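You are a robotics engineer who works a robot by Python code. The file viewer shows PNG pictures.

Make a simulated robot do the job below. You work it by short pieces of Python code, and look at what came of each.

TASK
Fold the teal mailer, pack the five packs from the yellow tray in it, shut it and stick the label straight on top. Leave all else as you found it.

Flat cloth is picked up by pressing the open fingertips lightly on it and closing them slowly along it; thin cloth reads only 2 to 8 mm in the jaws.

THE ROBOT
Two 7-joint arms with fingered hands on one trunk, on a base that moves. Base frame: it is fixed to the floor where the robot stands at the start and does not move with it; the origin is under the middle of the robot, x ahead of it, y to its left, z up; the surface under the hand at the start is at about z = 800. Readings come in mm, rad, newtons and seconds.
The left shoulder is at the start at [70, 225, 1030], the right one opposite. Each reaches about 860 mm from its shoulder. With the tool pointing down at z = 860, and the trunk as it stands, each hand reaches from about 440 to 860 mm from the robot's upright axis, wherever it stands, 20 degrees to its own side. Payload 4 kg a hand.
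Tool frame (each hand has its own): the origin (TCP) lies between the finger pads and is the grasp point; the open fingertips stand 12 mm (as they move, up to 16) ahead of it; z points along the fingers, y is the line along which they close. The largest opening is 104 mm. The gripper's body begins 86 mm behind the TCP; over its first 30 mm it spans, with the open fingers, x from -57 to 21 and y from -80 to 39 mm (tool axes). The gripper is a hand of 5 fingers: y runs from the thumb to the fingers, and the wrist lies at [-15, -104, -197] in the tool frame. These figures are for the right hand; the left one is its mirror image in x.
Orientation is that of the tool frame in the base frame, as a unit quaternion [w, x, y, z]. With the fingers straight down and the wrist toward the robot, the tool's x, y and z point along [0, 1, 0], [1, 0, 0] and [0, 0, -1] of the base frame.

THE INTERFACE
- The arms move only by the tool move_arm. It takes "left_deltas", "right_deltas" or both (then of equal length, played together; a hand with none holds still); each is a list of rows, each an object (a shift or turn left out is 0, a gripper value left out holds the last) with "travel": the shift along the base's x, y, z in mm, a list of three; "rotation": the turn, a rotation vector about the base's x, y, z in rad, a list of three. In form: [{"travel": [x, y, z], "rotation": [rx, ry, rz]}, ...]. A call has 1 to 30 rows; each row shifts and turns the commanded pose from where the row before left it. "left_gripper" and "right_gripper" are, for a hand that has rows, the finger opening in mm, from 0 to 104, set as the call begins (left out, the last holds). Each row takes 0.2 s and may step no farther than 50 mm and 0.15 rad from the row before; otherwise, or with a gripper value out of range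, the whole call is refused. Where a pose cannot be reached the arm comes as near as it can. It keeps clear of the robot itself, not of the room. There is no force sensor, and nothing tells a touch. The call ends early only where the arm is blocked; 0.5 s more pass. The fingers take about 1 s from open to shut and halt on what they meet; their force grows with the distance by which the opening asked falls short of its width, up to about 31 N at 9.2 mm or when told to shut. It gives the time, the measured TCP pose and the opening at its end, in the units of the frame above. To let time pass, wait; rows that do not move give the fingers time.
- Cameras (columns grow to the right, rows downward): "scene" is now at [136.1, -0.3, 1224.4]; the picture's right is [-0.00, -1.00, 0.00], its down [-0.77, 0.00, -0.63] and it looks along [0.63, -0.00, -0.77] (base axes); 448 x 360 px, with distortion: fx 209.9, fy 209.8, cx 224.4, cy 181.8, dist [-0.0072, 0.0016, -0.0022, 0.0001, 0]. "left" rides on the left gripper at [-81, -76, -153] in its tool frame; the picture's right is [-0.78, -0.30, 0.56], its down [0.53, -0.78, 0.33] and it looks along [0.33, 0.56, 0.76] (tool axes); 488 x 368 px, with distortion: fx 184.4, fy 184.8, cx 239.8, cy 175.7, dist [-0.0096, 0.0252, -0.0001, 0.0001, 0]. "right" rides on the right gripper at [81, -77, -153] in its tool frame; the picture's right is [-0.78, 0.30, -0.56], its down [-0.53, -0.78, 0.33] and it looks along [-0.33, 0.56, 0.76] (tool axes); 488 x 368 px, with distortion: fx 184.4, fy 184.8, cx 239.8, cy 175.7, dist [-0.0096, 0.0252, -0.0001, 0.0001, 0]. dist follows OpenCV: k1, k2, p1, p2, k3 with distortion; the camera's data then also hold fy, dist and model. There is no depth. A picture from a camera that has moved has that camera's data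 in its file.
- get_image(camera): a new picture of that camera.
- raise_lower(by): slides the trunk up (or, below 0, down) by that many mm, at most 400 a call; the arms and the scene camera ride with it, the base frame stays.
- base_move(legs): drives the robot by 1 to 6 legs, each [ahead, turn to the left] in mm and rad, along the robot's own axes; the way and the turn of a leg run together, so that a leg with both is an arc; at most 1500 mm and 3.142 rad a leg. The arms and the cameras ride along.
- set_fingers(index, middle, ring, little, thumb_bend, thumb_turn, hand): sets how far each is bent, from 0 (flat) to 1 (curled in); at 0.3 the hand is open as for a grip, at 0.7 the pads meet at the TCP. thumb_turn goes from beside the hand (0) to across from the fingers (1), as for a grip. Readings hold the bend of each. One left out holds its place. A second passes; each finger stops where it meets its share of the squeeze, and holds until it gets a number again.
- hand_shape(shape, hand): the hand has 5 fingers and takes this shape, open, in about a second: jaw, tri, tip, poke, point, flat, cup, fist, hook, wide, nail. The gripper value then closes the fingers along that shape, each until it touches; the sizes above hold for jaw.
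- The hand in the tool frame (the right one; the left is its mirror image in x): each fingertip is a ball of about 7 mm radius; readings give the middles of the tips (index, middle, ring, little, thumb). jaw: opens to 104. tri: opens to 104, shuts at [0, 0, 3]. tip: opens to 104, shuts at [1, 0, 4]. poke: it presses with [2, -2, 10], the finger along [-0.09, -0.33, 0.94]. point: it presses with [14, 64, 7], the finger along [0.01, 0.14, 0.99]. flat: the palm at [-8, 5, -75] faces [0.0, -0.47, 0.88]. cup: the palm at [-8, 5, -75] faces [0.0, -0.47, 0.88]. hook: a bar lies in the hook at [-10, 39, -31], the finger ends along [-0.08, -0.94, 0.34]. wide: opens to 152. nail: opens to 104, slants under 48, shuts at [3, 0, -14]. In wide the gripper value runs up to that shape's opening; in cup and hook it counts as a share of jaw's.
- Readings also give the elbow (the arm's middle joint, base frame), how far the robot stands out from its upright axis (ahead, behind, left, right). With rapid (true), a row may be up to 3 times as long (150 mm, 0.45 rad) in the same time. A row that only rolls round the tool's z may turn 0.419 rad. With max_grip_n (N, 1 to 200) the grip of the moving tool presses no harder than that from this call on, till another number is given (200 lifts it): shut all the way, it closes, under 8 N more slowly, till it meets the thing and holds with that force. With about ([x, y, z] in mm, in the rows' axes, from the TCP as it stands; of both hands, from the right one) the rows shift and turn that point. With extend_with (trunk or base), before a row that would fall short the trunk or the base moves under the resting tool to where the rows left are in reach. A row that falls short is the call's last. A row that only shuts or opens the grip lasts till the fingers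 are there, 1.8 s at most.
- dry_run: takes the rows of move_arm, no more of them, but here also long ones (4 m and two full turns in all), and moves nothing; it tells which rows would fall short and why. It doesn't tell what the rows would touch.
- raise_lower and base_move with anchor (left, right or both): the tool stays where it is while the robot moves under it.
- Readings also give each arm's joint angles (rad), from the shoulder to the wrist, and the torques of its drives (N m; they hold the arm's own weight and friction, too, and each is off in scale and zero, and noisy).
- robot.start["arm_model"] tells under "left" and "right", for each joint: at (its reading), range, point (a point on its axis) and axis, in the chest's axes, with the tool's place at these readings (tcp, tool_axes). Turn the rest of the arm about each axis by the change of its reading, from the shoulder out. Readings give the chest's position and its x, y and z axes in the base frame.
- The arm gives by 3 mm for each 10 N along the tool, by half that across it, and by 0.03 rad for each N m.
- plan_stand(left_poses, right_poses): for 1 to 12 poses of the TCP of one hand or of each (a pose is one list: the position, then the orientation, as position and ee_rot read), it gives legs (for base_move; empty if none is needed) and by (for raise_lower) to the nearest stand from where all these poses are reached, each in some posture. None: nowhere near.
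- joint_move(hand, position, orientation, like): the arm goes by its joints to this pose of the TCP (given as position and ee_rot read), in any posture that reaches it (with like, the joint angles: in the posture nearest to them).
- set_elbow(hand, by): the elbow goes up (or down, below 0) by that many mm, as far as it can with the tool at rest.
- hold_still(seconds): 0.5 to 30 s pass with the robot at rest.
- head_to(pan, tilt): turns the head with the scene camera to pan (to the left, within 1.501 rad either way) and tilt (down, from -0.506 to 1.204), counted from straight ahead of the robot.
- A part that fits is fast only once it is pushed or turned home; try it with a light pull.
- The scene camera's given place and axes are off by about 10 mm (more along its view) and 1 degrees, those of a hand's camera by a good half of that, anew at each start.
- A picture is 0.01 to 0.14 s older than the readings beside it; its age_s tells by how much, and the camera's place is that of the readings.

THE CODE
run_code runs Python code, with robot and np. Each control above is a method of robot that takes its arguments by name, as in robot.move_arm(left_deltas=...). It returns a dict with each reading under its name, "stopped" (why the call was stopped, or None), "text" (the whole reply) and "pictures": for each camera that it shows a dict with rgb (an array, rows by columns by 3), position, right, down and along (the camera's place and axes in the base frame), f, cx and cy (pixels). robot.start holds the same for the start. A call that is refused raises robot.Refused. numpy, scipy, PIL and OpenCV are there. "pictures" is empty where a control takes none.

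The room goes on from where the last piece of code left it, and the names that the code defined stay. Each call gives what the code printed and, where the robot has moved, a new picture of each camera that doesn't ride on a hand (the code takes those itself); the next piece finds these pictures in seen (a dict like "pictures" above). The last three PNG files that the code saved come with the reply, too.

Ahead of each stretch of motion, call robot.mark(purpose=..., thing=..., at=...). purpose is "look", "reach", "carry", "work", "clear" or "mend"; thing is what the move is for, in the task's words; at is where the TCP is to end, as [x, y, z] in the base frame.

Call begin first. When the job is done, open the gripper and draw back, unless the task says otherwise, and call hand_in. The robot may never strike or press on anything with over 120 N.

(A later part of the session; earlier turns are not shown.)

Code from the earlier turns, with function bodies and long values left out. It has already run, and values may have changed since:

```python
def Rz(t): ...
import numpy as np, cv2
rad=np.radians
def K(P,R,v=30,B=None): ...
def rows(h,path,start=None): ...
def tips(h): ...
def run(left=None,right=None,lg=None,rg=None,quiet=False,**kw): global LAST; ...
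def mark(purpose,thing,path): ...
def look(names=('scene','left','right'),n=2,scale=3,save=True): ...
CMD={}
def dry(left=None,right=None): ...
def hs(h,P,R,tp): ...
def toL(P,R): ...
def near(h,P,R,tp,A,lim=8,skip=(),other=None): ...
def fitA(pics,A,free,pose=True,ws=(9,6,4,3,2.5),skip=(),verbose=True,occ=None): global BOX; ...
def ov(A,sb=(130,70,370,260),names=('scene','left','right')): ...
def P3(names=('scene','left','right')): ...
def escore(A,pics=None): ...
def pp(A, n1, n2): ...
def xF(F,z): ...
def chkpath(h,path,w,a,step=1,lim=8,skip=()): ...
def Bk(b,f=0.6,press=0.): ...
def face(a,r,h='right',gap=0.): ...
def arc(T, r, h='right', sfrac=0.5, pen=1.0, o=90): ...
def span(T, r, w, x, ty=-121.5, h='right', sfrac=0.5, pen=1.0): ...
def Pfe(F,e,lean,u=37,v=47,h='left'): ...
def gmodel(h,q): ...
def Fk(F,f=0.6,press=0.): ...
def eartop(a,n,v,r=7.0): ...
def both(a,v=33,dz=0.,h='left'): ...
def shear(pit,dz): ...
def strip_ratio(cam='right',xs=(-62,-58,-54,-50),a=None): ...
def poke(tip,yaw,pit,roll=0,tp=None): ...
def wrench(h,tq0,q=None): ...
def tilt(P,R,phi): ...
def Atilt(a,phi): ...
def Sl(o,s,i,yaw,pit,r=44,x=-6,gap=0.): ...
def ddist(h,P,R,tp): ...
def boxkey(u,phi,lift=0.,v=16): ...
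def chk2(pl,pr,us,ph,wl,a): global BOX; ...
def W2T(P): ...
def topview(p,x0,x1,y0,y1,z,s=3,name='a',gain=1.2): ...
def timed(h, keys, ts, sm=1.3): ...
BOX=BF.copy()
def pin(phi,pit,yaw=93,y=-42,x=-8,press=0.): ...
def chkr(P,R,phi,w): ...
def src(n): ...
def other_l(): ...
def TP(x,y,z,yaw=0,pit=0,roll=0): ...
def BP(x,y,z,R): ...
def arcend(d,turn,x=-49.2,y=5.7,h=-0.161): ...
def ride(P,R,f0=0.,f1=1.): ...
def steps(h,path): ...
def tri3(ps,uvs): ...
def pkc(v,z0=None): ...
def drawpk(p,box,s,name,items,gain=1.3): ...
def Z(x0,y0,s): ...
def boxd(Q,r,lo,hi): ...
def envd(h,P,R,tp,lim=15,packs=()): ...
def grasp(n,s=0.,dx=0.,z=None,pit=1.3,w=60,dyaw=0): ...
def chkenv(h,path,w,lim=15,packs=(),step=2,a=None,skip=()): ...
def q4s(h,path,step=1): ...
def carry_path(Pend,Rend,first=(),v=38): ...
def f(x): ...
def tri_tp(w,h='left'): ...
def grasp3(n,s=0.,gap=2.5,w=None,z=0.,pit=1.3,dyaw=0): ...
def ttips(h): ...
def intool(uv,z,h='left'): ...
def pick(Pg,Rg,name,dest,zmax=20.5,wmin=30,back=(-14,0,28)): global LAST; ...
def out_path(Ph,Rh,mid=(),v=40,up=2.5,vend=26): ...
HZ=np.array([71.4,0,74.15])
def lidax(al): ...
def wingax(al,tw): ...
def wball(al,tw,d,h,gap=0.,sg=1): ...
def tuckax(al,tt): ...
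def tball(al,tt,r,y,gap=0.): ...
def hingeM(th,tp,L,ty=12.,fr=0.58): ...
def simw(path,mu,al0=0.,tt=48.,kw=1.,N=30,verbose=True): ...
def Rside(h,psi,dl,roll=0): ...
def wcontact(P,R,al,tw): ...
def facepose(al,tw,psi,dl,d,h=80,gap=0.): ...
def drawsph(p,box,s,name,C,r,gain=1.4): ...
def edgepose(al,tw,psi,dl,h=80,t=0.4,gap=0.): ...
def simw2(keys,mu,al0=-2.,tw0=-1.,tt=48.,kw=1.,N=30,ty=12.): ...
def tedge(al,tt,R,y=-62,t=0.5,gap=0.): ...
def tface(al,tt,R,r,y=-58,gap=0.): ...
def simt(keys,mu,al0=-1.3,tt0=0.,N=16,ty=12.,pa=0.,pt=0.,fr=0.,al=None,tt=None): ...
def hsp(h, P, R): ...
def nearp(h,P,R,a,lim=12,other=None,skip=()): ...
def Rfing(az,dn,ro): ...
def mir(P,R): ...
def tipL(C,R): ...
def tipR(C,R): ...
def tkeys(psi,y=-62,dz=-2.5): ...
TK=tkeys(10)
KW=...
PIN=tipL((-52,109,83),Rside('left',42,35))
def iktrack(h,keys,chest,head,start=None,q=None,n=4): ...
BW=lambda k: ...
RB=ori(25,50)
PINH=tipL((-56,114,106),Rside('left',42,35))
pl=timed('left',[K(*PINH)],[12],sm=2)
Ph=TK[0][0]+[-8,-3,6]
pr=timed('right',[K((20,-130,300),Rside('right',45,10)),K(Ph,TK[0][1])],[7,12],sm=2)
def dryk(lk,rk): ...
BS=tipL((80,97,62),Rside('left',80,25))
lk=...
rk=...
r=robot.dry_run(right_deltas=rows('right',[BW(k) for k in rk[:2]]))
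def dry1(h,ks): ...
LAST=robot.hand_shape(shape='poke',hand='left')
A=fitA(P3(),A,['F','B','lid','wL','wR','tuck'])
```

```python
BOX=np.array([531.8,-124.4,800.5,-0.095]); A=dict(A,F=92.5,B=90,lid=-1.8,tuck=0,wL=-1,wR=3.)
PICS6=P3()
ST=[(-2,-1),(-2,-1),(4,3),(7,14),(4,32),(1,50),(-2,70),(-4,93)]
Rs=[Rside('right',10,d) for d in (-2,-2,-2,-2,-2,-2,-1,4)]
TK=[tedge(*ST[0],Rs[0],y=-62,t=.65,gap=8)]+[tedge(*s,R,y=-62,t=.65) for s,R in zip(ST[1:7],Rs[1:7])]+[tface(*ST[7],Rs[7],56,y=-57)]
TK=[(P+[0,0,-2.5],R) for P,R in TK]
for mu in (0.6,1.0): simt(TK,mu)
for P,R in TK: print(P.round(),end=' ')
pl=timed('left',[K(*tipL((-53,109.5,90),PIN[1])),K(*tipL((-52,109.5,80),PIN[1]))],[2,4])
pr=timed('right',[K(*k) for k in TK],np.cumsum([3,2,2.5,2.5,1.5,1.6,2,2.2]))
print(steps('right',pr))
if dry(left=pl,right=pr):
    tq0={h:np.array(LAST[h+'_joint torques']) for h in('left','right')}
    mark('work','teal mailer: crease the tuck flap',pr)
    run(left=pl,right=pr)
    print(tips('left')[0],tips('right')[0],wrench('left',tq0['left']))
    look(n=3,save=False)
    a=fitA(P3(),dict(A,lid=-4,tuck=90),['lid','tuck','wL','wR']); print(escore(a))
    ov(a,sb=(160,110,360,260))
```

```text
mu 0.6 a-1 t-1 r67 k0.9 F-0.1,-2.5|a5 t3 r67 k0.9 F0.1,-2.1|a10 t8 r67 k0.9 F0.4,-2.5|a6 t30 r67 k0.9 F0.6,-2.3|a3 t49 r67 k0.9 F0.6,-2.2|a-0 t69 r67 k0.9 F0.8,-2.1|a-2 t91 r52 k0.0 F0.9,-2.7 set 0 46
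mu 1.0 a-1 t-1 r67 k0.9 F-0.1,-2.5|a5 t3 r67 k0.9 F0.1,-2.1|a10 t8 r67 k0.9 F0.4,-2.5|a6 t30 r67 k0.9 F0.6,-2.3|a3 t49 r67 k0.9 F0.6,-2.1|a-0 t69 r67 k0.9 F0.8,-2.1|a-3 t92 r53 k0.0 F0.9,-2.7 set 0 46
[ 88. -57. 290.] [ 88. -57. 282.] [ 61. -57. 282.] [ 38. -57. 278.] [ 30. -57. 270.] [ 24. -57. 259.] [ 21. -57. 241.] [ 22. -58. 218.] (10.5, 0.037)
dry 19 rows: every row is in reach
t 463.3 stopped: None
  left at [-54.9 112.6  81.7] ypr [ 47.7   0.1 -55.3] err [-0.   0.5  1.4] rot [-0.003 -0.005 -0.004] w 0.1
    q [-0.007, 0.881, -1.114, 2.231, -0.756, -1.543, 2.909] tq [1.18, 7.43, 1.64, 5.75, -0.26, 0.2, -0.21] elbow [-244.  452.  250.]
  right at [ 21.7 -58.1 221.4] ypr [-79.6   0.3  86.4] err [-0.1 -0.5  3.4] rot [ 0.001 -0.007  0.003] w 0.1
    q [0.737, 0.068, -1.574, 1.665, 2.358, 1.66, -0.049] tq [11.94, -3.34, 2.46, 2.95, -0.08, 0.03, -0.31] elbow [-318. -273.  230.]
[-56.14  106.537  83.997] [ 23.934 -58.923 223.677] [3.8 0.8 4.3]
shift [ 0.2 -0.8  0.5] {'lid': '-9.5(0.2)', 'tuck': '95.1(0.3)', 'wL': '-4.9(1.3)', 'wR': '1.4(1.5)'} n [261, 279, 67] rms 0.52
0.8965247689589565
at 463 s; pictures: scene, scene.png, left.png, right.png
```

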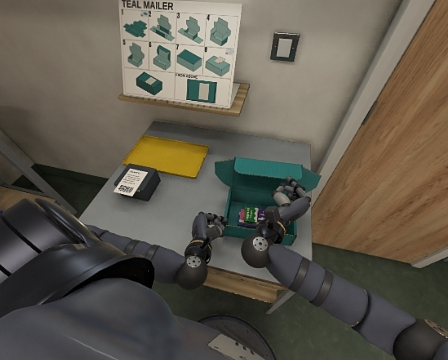

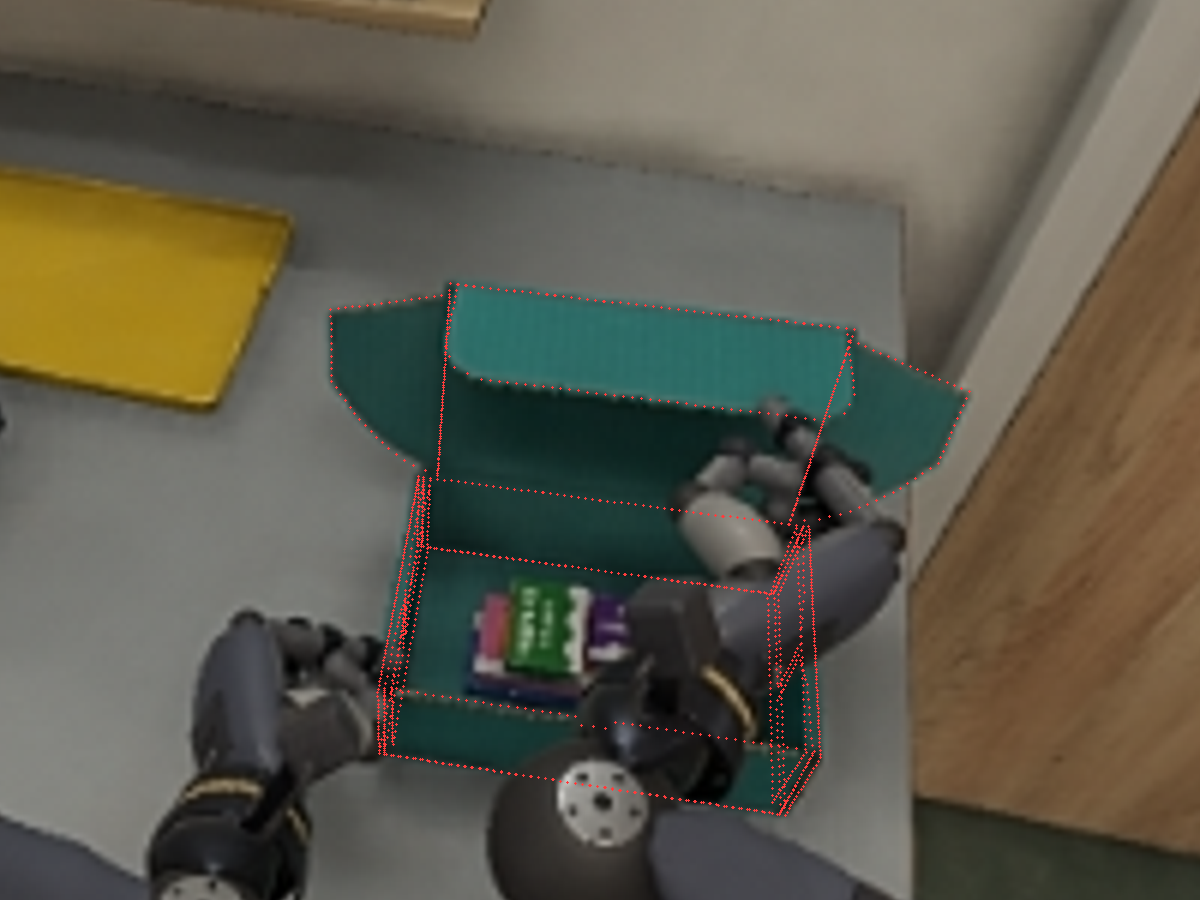

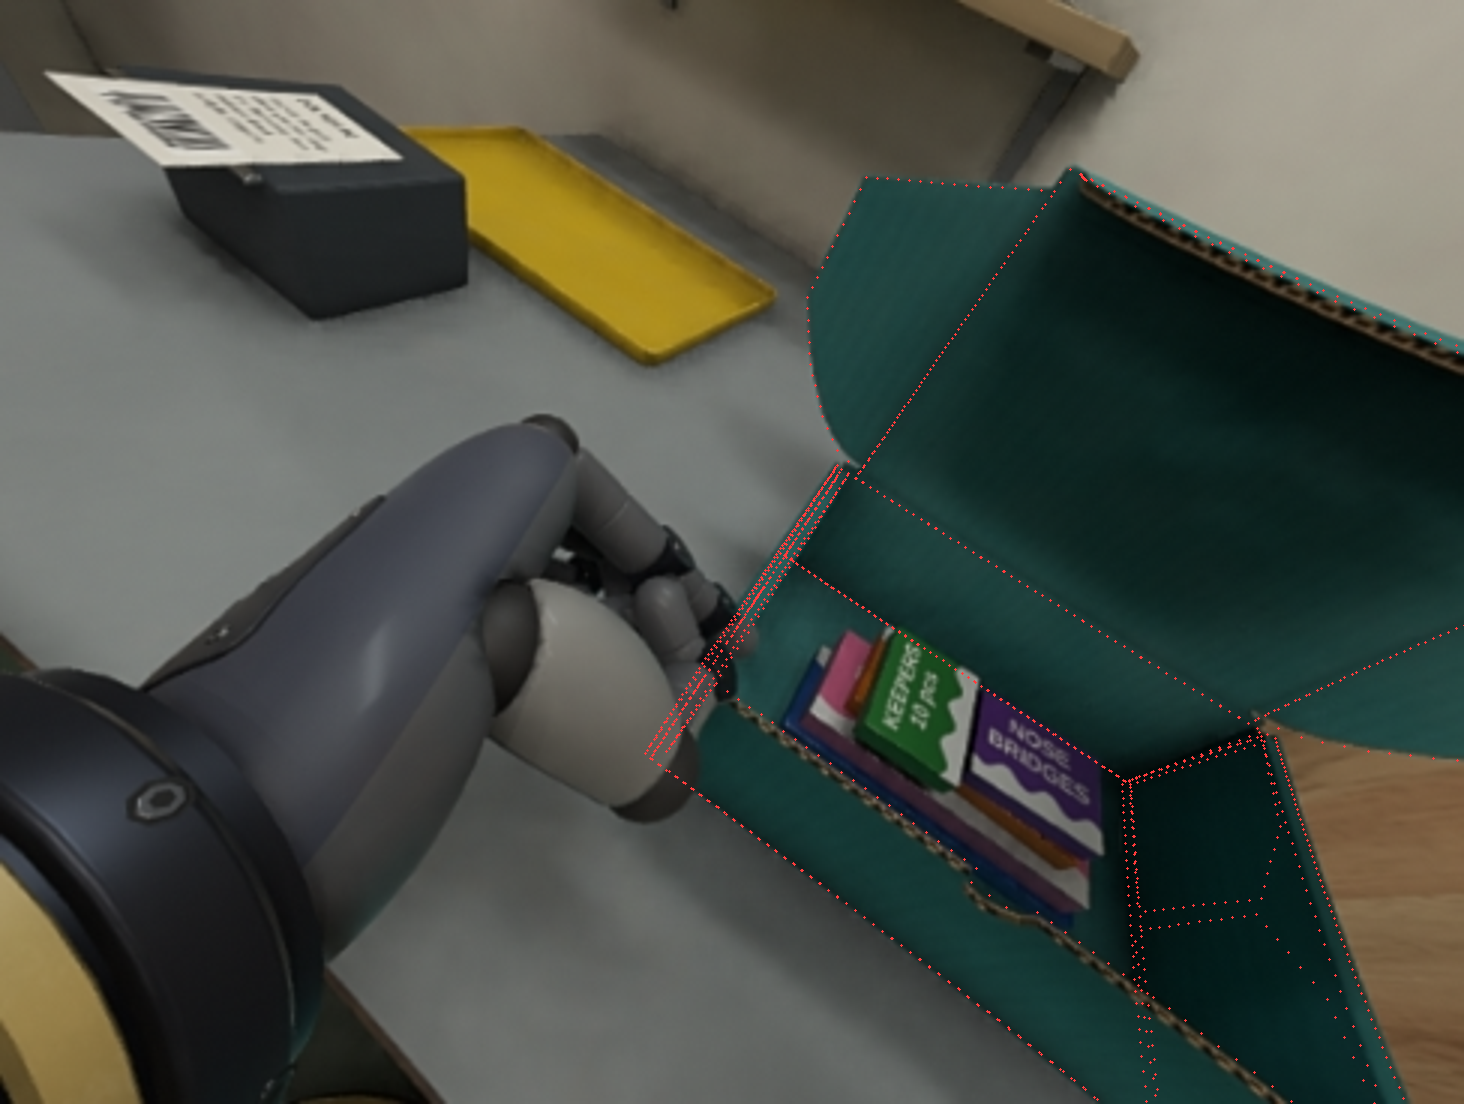

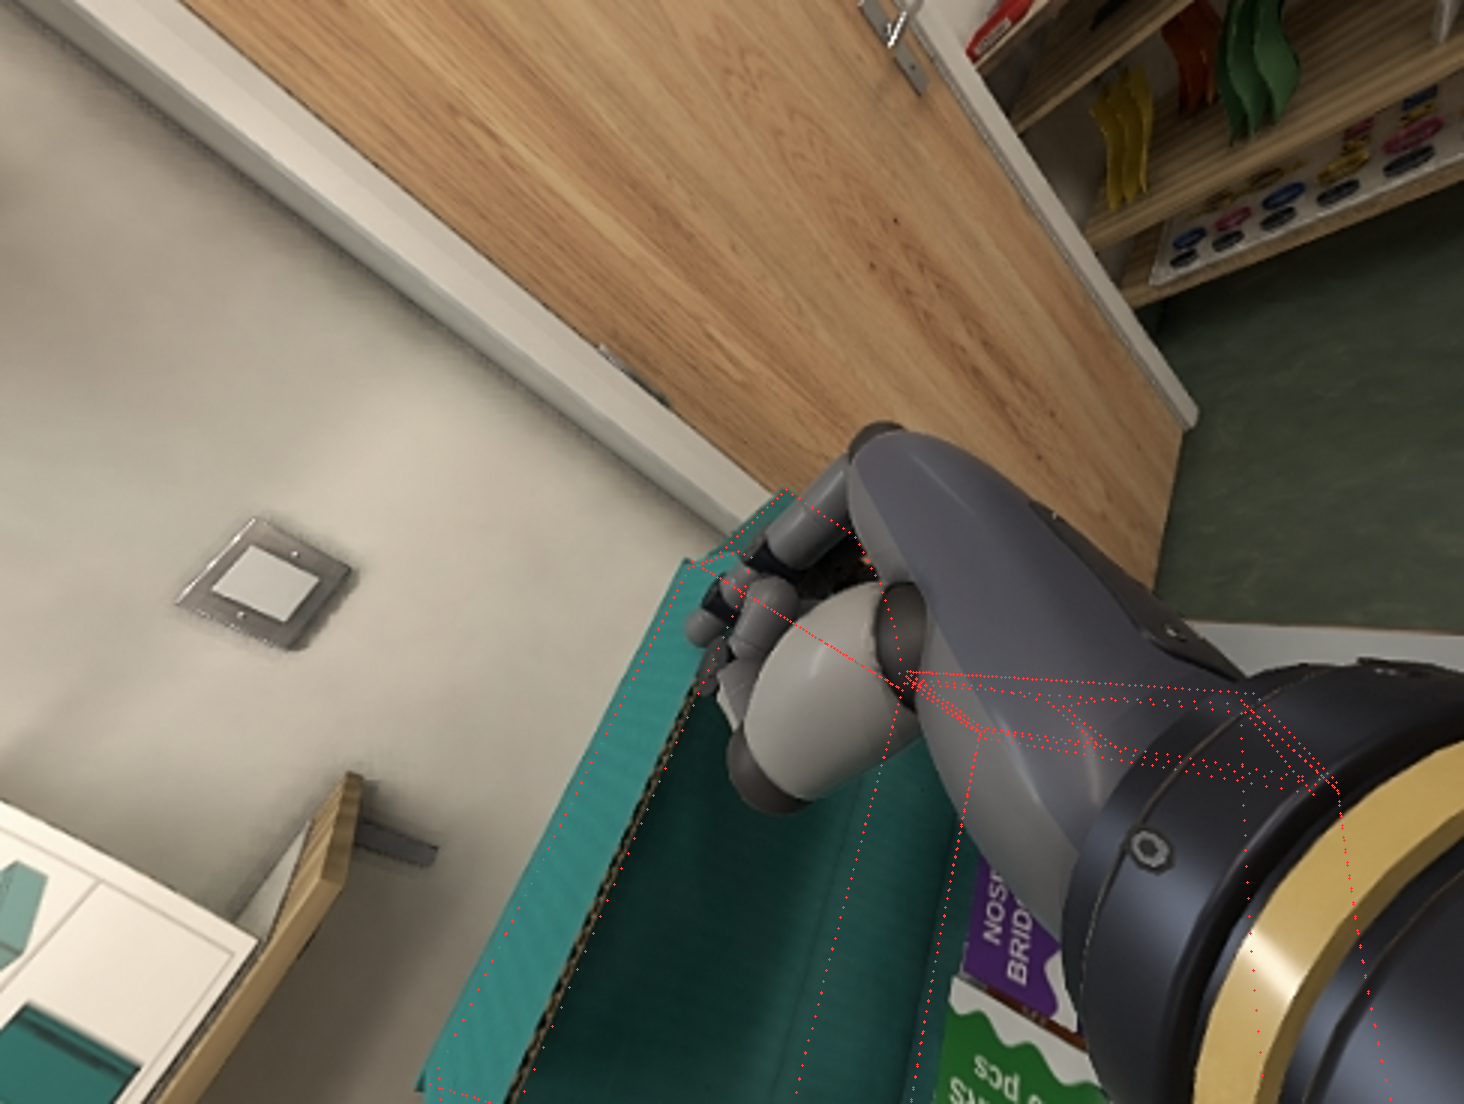

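```python
PICS7=P3(); print(LAST['left_fingertips'][0],LAST['right_fingertips'][0])
A=dict(A,lid=-2,tuck=50,wL=-3,wR=2)
HL=edgepose(-2,-2,8,20,t=.6,gap=11); HR=mir(*edgepose(-2,2,8,20,t=.6,gap=11))
P0,R0=toL(*CMD['right']); Pl0,Rl0=toL(*CMD['left'])
pr=timed('right',[K(P0+[-2,-6,20],R0),K((8,-118,236),Rside('right',10,8)),K((40,-182,182),Rside('right',9,16)),K(*HR)],[2.5,5.5,9.5,13],sm=2)
pl=timed('left',[K(Pl0,Rl0),K(Pl0+[2,8,18],Rl0),K((25,180,135),Rside('left',18,24)),K(*HL)],[2.5,4,9.5,13],sm=2)
print(steps('left',pl),steps('right',pr))
for i in range(0,len(pl),2):
    Pl_,Rl_=toL(*pl[i]); Pr_,Rr_=toL(*pr[min(i,len(pr)-1)])
    print(i,Pl_.round(),nearp('left',Pl_,Rl_,A,12),'|',Pr_.round(),nearp('right',Pr_,Rr_,A,12,other=hsp('left',Pl_,Rl_)))
if dry(left=pl,right=pr):
    mark('reach','teal mailer: wings of the lid',pr)
    run(left=pl,right=pr)
    look(n=3,save=False)
    A=fitA(P3(),A,['lid','tuck','wL','wR']); print(escore(A),tips('left')[0],tips('right')[0])
    ov(A,sb=(160,110,360,260))
```

```text
[-3.7, -5.3, 1.3] [2.4, 1.2, 1.9]
(19.2, 0.085) (22.4, 0.035)
0 [-54. 113.  80.] ['F~tip0 10', 'oL~tip0 -2', 'sL~tip0 -3', 'iL~tip0 -1'] | [ 21. -58. 220.] ['HAND wrist~cam 33']
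2 [-54. 114.  81.] ['F~tip0 10', 'oL~tip0 -1', 'sL~tip0 -2', 'iL~tip0 0'] | [ 19. -63. 233.] ['tuck~tip0 12', 'HAND wrist~cam 37']
4 [-49. 123.  97.] [] | [ 14. -90. 237.] []
6 [-24. 143. 112.] [] | [  13. -126.  228.] []
8 [  4. 164. 125.] [] | [  28. -158.  202.] []
10 [ 35. 179. 137.] [] | [  47. -180.  178.] []
12 [ 72. 178. 145.] ['wL~tip0 4'] | [  73. -179.  158.] ['wR~tip0 5']
14 [ 91. 178. 149.] ['wL~dip0 10'] | [  86. -178.  149.] ['wR~dip0 10']
dry 15 rows: every row is in reach
t 466.9 stopped: None
  left at [ 91.1 176.6 150.2] ypr [ 81.    0.5 -70. ] err [ 0.5 -1.1  1.4] rot [ 0.003 -0.    -0.009] w 0.1
    q [-0.051, 0.436, -0.454, 1.995, -0.92, -1.56, 2.754] tq [7.16, 4.74, 3.08, 6.74, -1.18, 0.24, -0.09] elbow [-290.  356.  172.]
  right at [  87.4 -179.   150.6] ypr [-81.9   0.1  70. ] err [ 1.3 -1.2  1.6] rot [-0.001  0.001  0.   ] w 0.1
    q [0.747, 0.22, -1.36, 1.503, 2.616, 1.337, -0.216] tq [16.52, -2.78, 2.88, 4.89, -0.62, -0.1, -0.14] elbow [-337. -318.  238.]
shift [0.7 0.  0.2] {'lid': '-9.0(0.3)', 'tuck': '54.3(0.7)', 'wL': '-2.1(1.4)', 'wR': '4.3(1.7)'} n [268, 73, 88] rms 0.5
0.8056139143614325 [ 94.208 174.63  151.117] [  88.782 -180.153  152.204]
at 467 s; pictures: scene, scene.png, left.png, right.png
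```

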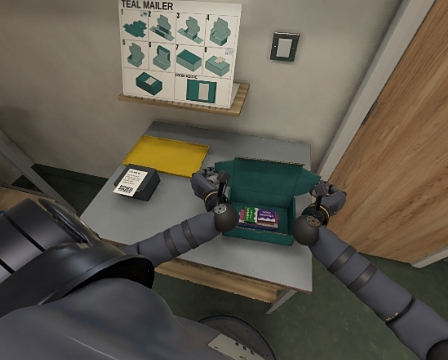

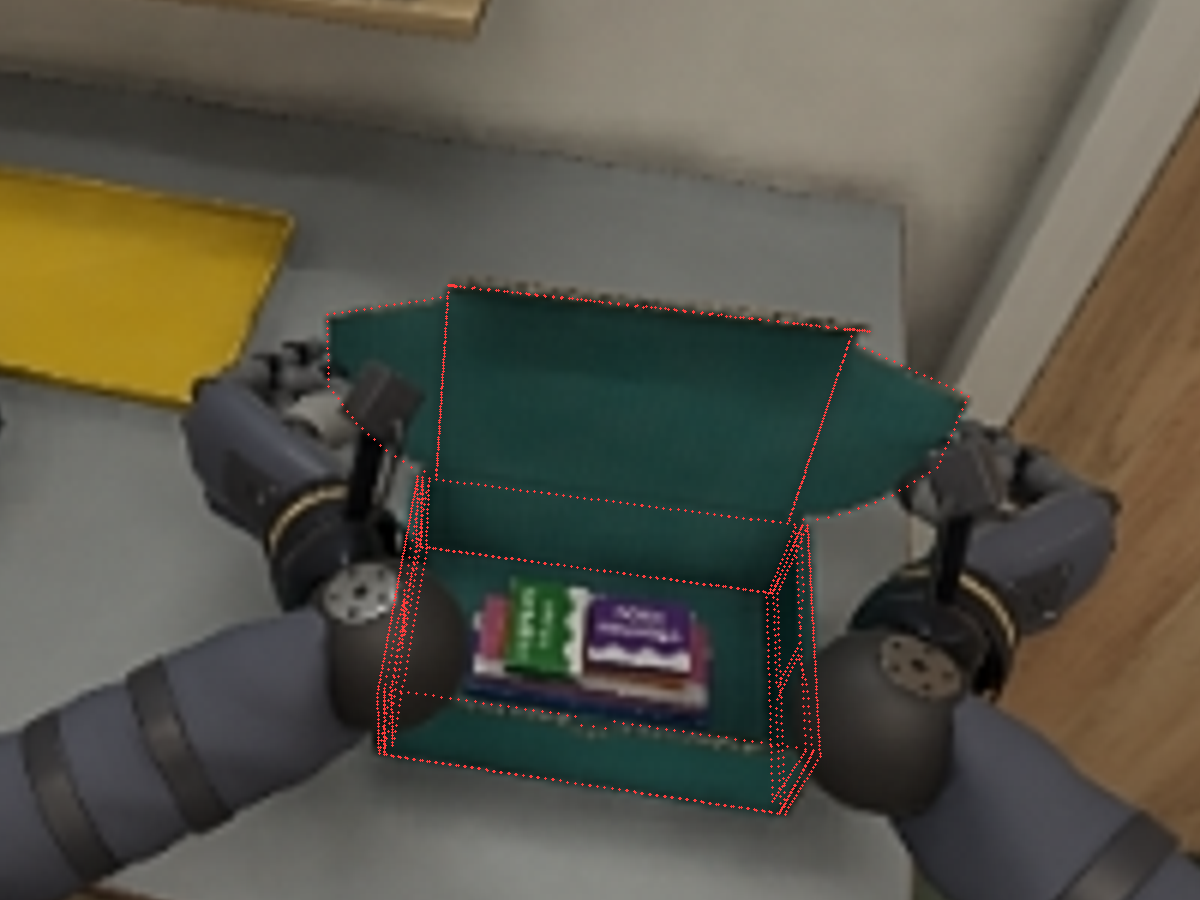

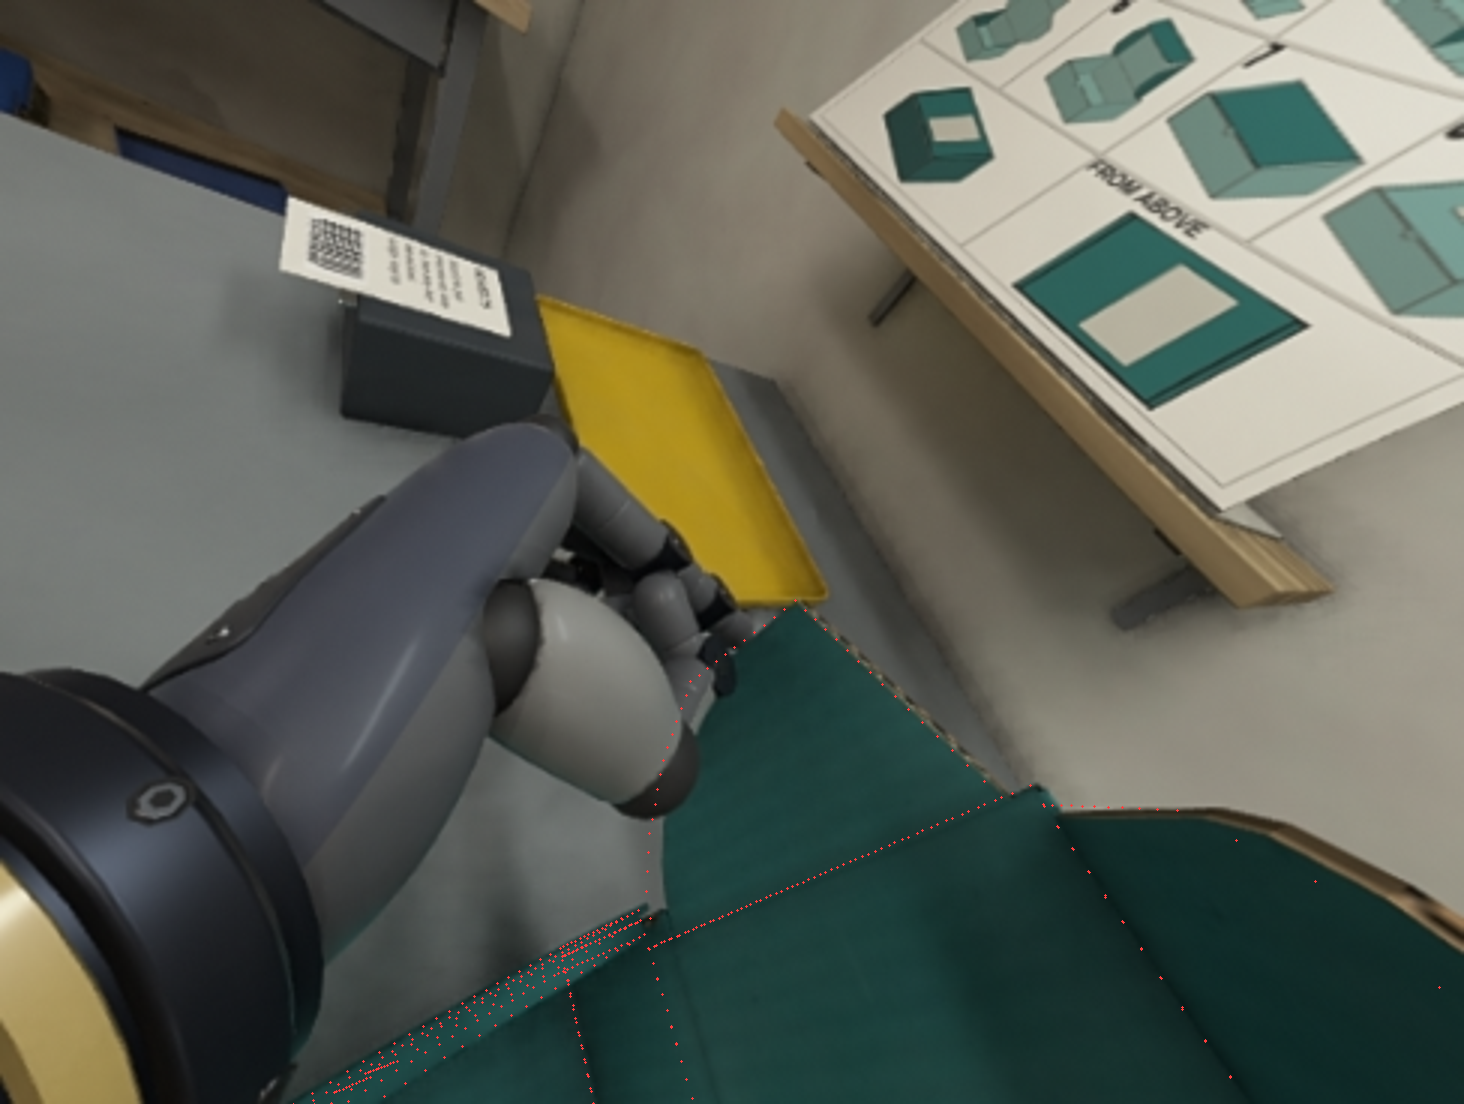

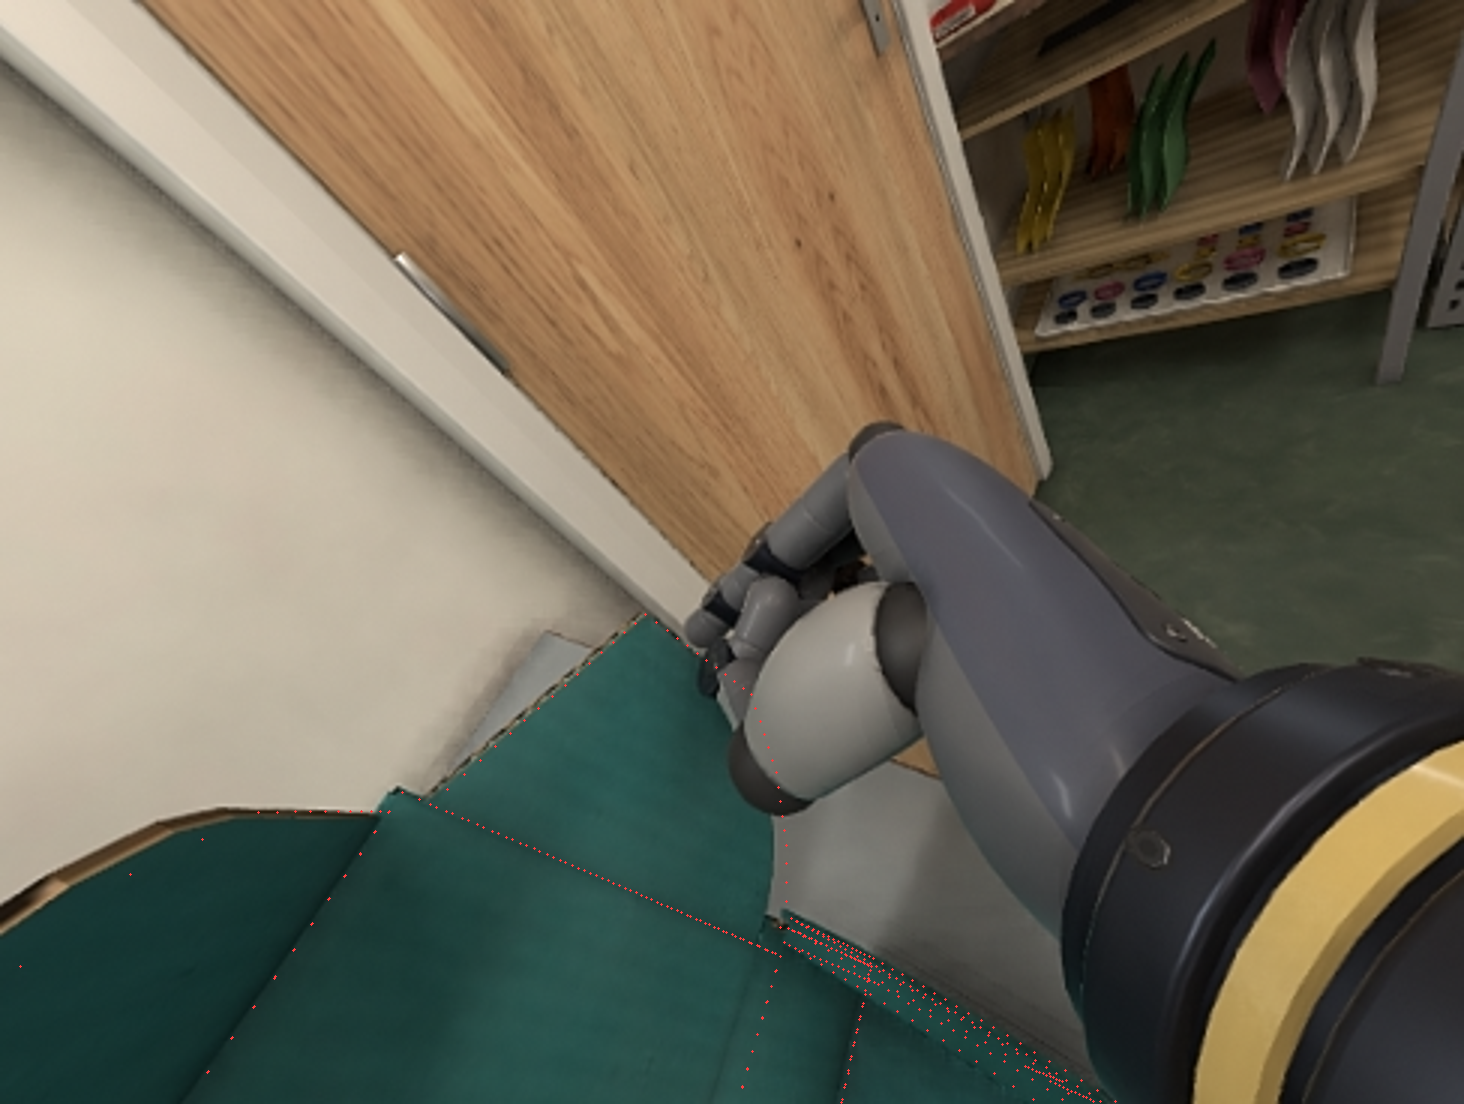

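```python
B0=BOX.copy()
for fr_,a0 in [(['B','lid','tuck','wL','wR'],dict(A,B=87,lid=-4)),(['B','F','lid','tuck','wL','wR','ry','dz'],dict(A,B=88,lid=-5)),(['B','lid','tuck','wL','wR','dz'],dict(A,dz=3))]:
    BOX=B0.copy(); a=fitA(P3(),a0,fr_); print(escore(a),BOX.round(3))
BOX=B0.copy(); a=fitA(P3(),dict(A,B=87,lid=-4),['B','lid','tuck','wL','wR'])
ov(a,sb=(160,110,360,260)); print(LAST['left_fingertips'][0],LAST['right_fingertips'][0],LAST['chest position'])
```

```text
shift [-0.2 -0.1 -0.2] {'B': '84.2(0.7)', 'lid': '0.0(0.9)', 'tuck': '51.0(0.7)', 'wL': '0.2(1.3)', 'wR': '6.6(1.5)'} n [277, 82, 91] rms 0.49
0.8472370123208743 [ 532.42  -125.397  800.5     -0.086]
shift [-17.2   0.2  -0.2] {'B': '81.2(0.9)', 'F': '92.3(1.5)', 'lid': '14.8(1.5)', 'tuck': '50.8(0.7)', 'wL': '0.1(1.5)', 'wR': '6.5(1.5)', 'ry': '11.6(0.7)', 'dz': '18.8(1.5)'} n [274, 86, 94] rms 0.54
0.804284496463759 [ 515.449 -123.657  800.5     -0.087]
shift [-0.6  0.  -0.2] {'B': '84.1(0.7)', 'lid': '0.6(1.0)', 'tuck': '50.3(0.7)', 'wL': '1.2(1.4)', 'wR': '6.6(1.5)', 'dz': '0.9(0.7)'} n [277, 82, 95] rms 0.49
0.8428080735880547 [ 531.998 -125.182  800.5     -0.087]
shift [-0.2 -0.1 -0.2] {'B': '84.2(0.7)', 'lid': '0.0(0.9)', 'tuck': '51.0(0.7)', 'wL': '0.2(1.3)', 'wR': '6.6(1.5)'} n [277, 82, 91] rms 0.49
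[-2.0, -1.1, 2.8] [2.4, 1.2, 1.9] [40.2, -26.6, 1275.0]
at 467 s; pictures: scene.png, left.png, right.png
```

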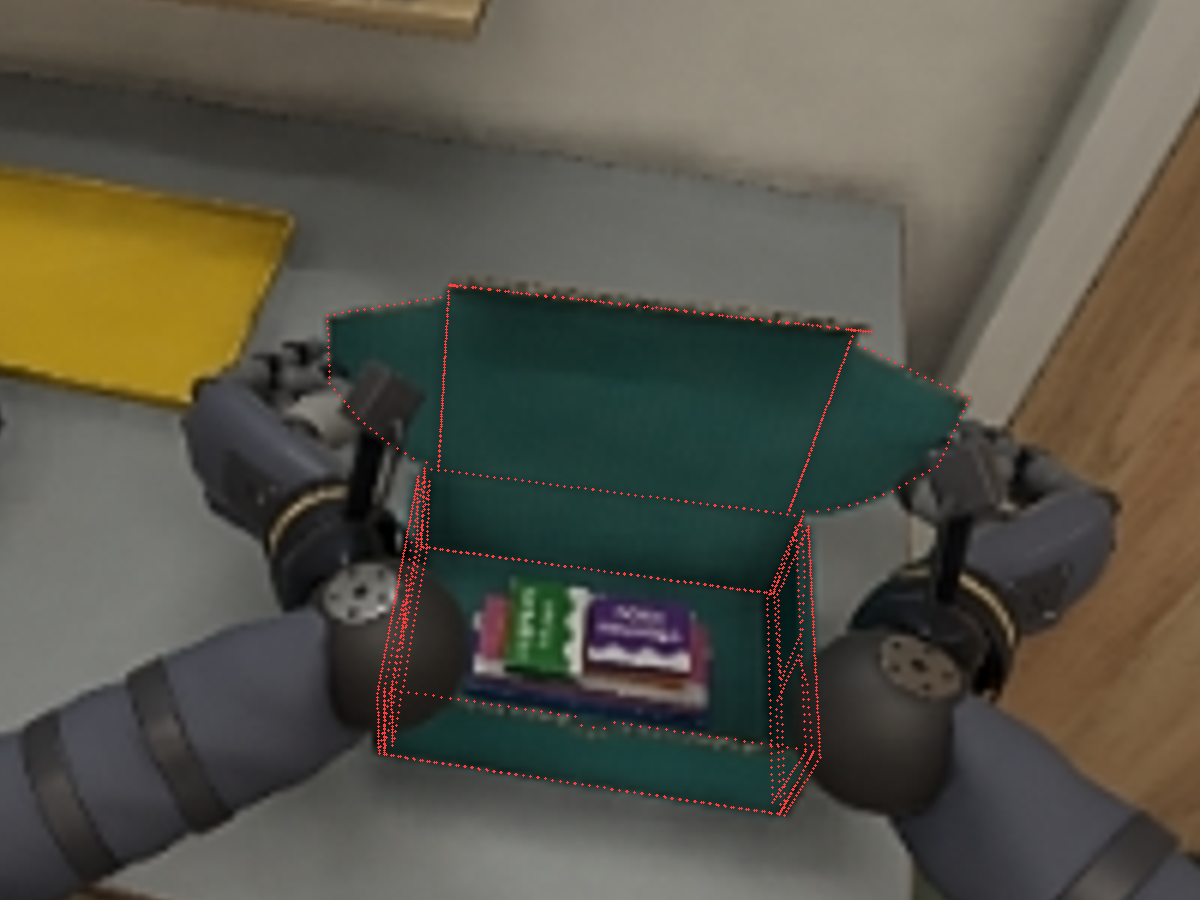

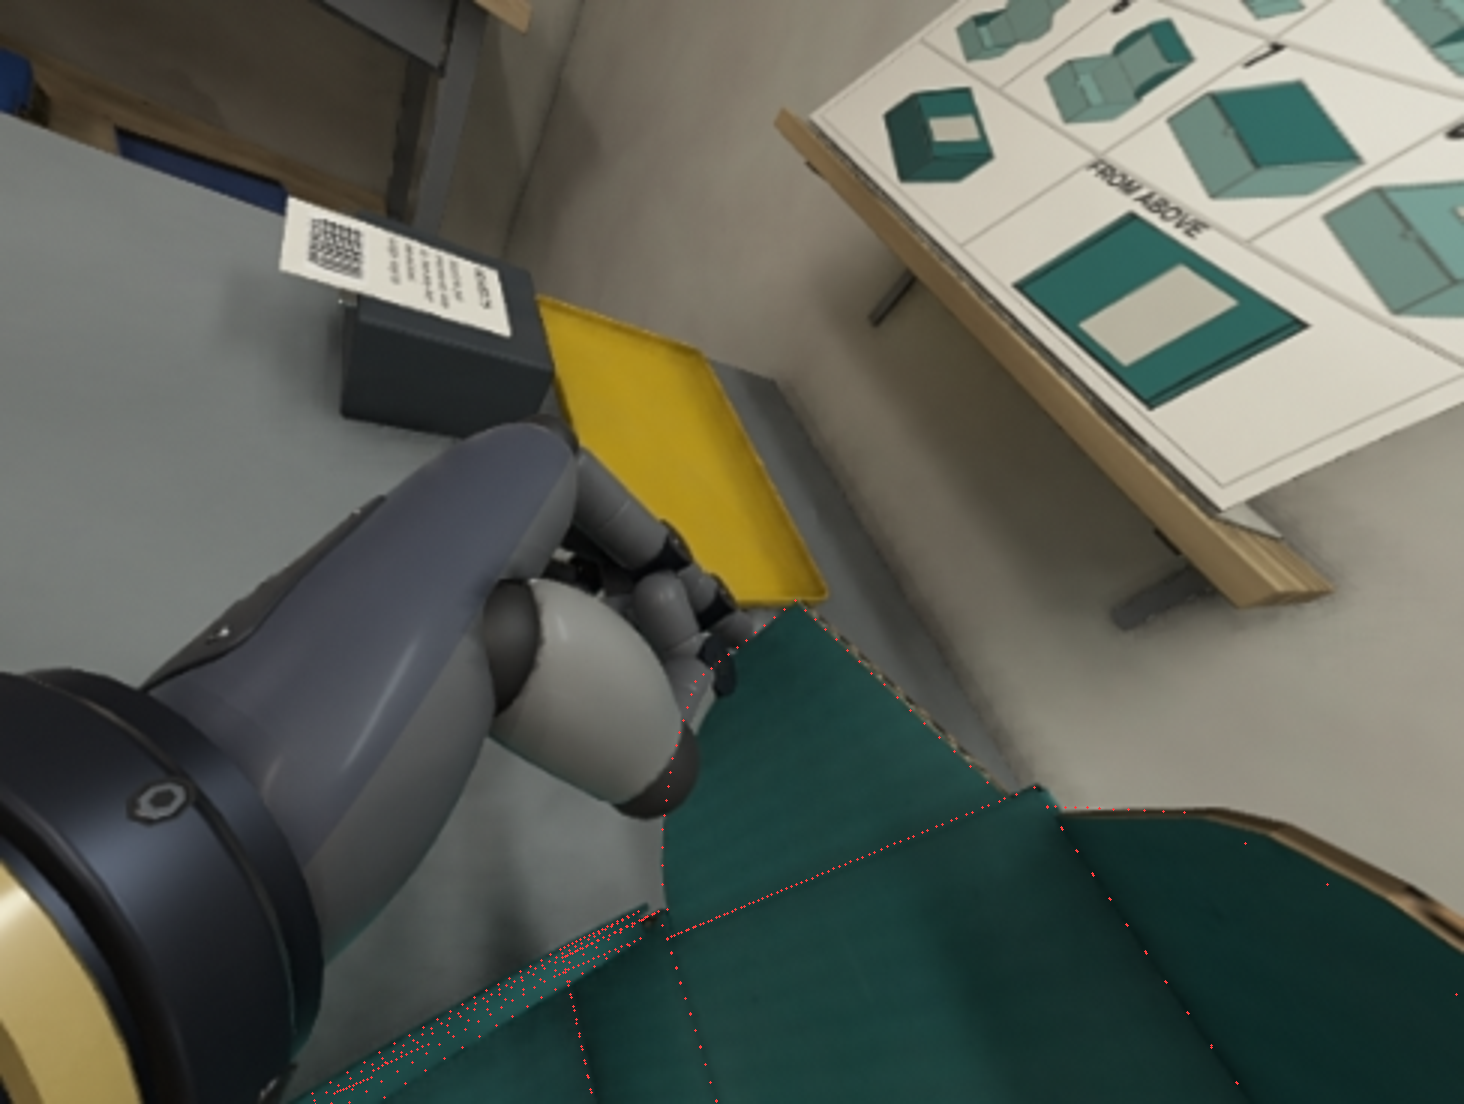

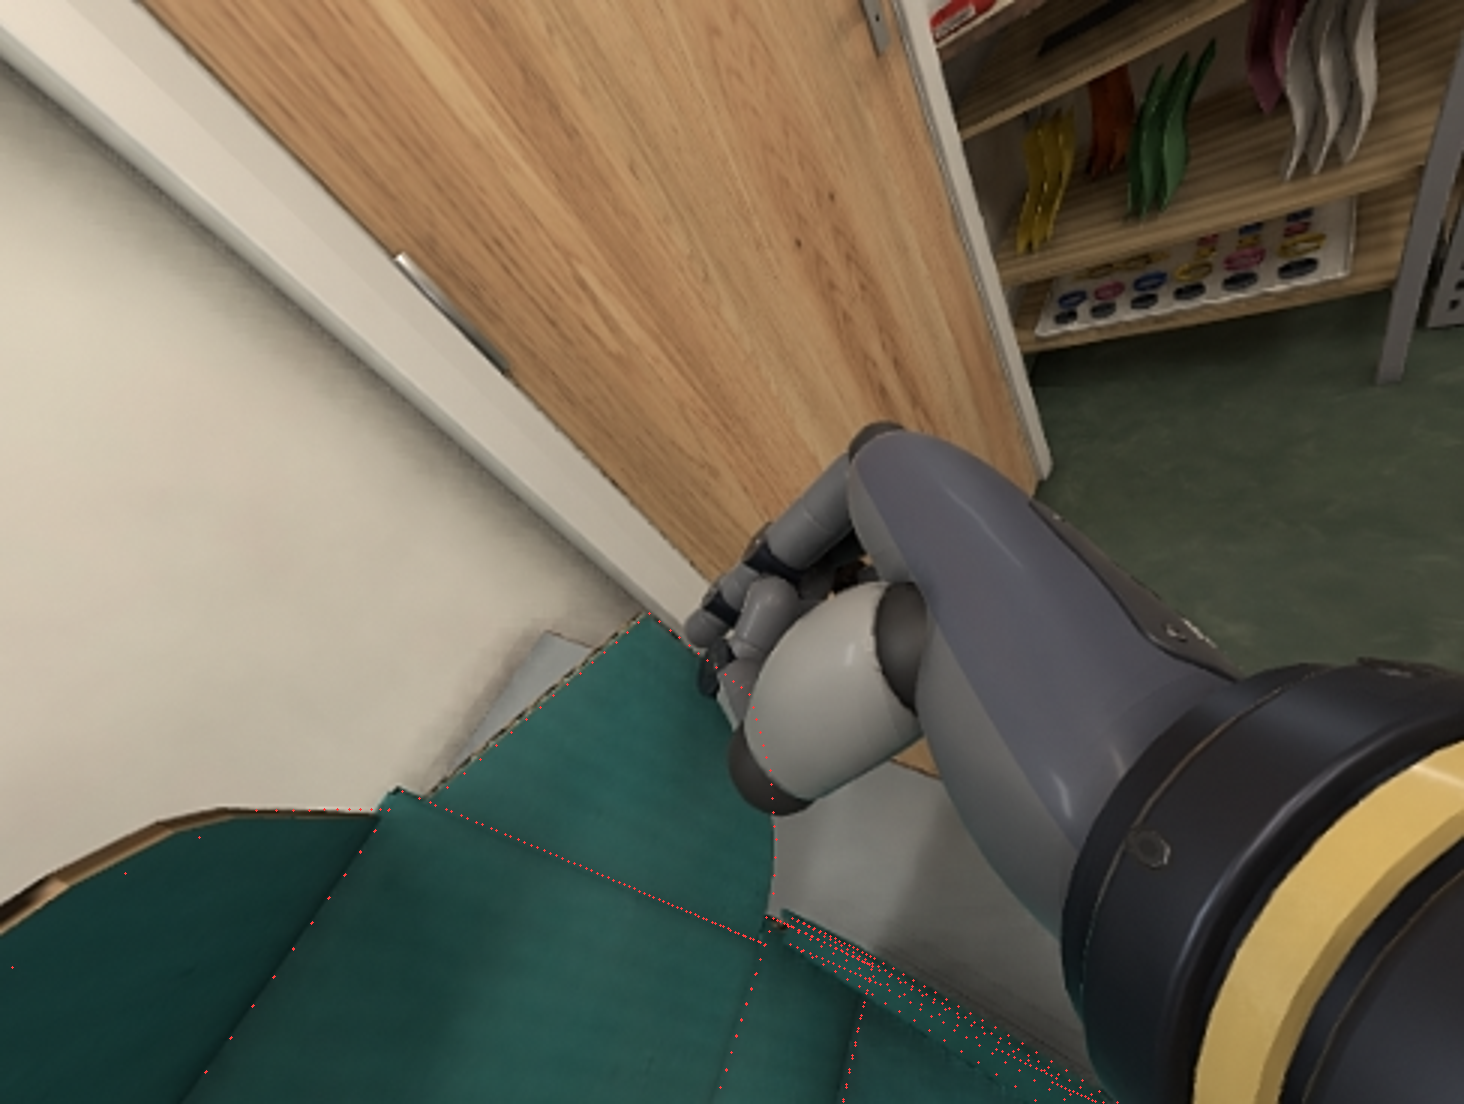

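```python
A=a; PICS8=P3()
def setHZ(B):
    global HZ; HZ=np.array([71.4+73*np.cos(rad(B)),0,1.15+73*np.sin(rad(B))])
setHZ(84.2); Am=lambda al,**k:dict(A,lid=al+(90-A['B']),**k)
psi=8; T_=.72
def wkeys(w0):
    return [edgepose(-5.8,w0,psi,20,t=T_,gap=3),edgepose(-5.8,w0,psi,20,t=T_,gap=-0.5),edgepose(3,w0*.6+6,psi,20,t=T_,gap=-1),edgepose(9,18,psi,20,t=T_,gap=-1),edgepose(10,36,psi,20,t=T_,gap=-1),edgepose(9,54,psi,20,t=T_,gap=-1),facepose(8,79,psi+22,22,52,78,gap=-1.5),facepose(8,103,56,25,47.5,77,gap=-2)]
KL=wkeys(0.2); KR=[mir(*k) for k in wkeys(6.6)]
for mu in (0.6,1.1): simw2(KL,mu,al0=-5.8,tw0=0.2,N=14)
STW=[(-5.8,0),(-5.8,0),(3,6),(9,18),(10,36),(9,54),(8,79),(8,103)]
for (Pl_,Rl_),(Pr_,Rr_),(al,tw) in zip(KL,KR,STW):
    a_=Am(al,wL=tw,wR=max(tw,6.6)); print(Pl_.round(),nearp('left',Pl_,Rl_,a_,12),'|',Pr_.round(),nearp('right',Pr_,Rr_,a_,12,other=hsp('left',Pl_,Rl_))[-1:],pp(a_,'wL','sL')[0])
ts=np.cumsum([2,1.5,2.5,2.5,2,2,3.2,3.6])
pl=timed('left',[K(*k) for k in KL],ts); pr=timed('right',[K(*k) for k in KR],ts); print(steps('left',pl)); dry(left=pl,right=pr)
```

```text
mu 0.6 kw 1.0 a-6 w0 d64 h80 t0.7|a1 w8 d64 h80 t0.7|a8 w20 d64 h79 t0.7|a9 w37 d64 h79 t0.7|a8 w54 d64 h79 t0.7|a8 w79 d52 h78 t0.0|a8 w103 d48 h77 t0.0 Fx -1.70
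mu 1.1 kw 1.0 a-6 w0 d64 h80 t0.7|a1 w8 d64 h80 t0.7|a8 w20 d64 h79 t0.7|a9 w37 d64 h79 t0.7|a8 w54 d64 h79 t0.7|a7 w79 d53 h77 t0.0|a7 w103 d49 h76 t0.0 Fx -2.69
[ 98. 170. 147.] ['wL~dip0 2'] | [  91. -170.  148.] ['wR~dip0 2'] 8.1
[ 97. 167. 147.] ['wL~dip0 -2'] | [  90. -167.  148.] ['wR~dip0 -2'] 8.1
[ 78. 166. 148.] ['wL~dip0 -2'] | [  74. -166.  148.] ['wR~dip0 -2'] 7.1
[ 57. 163. 145.] ['wL~dip0 -2'] | [  57. -163.  145.] ['wR~dip0 -2'] 4.6
[ 38. 155. 141.] ['wL~dip0 -2'] | [  38. -155.  141.] ['wR~dip0 -2'] 2.1
[ 25. 141. 140.] ['wL~dip0 -1'] | [  25. -141.  140.] ['HAND wrist~wrist 40'] 1.7
[ 15. 120. 144.] ['wL~tip0 -1'] | [  15. -120.  144.] ['wR~tip0 -1'] 1.9
[ 19. 100. 143.] ['wL~tip0 -2'] | [  19. -100.  143.] ['wR~tip0 -2'] 4.4
(10.5, 0.127)
dry 21 rows: every row is in reach
at 467 s; pictures: scene
```

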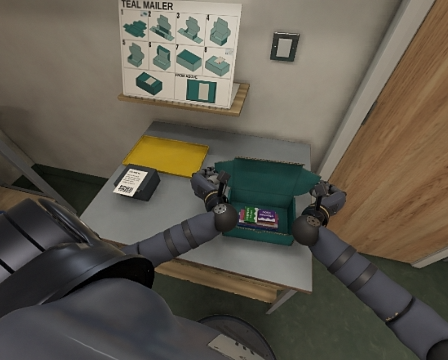

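```python
def wkeys(w0):
    return [edgepose(-5.8,w0,psi,20,t=T_,gap=3),edgepose(-5.8,w0,psi,20,t=T_,gap=-0.5),edgepose(3,w0*.6+6,psi,20,t=T_,gap=-1),edgepose(8,18,psi,20,t=T_,gap=-1),edgepose(7,36,psi,20,t=T_,gap=-1),edgepose(5,54,psi,20,t=T_,gap=-1)]
KL=wkeys(0.2); KR=[mir(*k) for k in wkeys(6.6)]
ts=np.cumsum([2,1.5,2.5,2.5,2,2])
pl=timed('left',[K(*k) for k in KL],ts); pr=timed('right',[K(*k) for k in KR],ts)
mark('work','teal mailer: fold both lid wings in',pr)
run(left=pl,right=pr)
look(n=3,save=False)
a=fitA(P3(),Am(5,wL=54,wR=54),['lid','tuck','wL','wR']); print(escore(a),tips('left')[0],tips('right')[0])
ov(a,sb=(160,110,360,260))
```

```text
t 470.2 stopped: None
  left at [ 29.1 139.6 143.1] ypr [ 81.8   0.  -70. ] err [-0.6 -1.1 -0.5] rot [ 0.    -0.    -0.002] w 0.1
    q [-0.141, 0.297, -0.538, 2.042, -1.117, -1.616, 2.738] tq [6.94, 1.38, 0.9, 7.5, -1.16, 0.75, -0.09] elbow [-335.  327.  158.]
  right at [  30.3 -141.4  144.4] ypr [-82.    0.1  69.8] err [ 0.6 -0.8  0.8] rot [-0.001  0.003 -0.001] w 0.1
    q [0.651, 0.232, -1.407, 1.667, 2.527, 1.485, -0.232] tq [13.02, -4.99, 1.97, 5.27, -0.44, -0.79, -0.14] elbow [-362. -311.  213.]
shift [-17.8  -0.2   1.6] {'lid': '3.3(0.3)', 'tuck': '46.4(0.5)', 'wL': '53.3(0.7)', 'wR': '51.7(0.9)'} n [201, 87, 99] rms 0.49
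0.7419568935801488 [ 53.514 136.333 146.243] [  47.518 -142.146  145.498]
at 470 s; pictures: scene, scene.png, left.png, right.png
```

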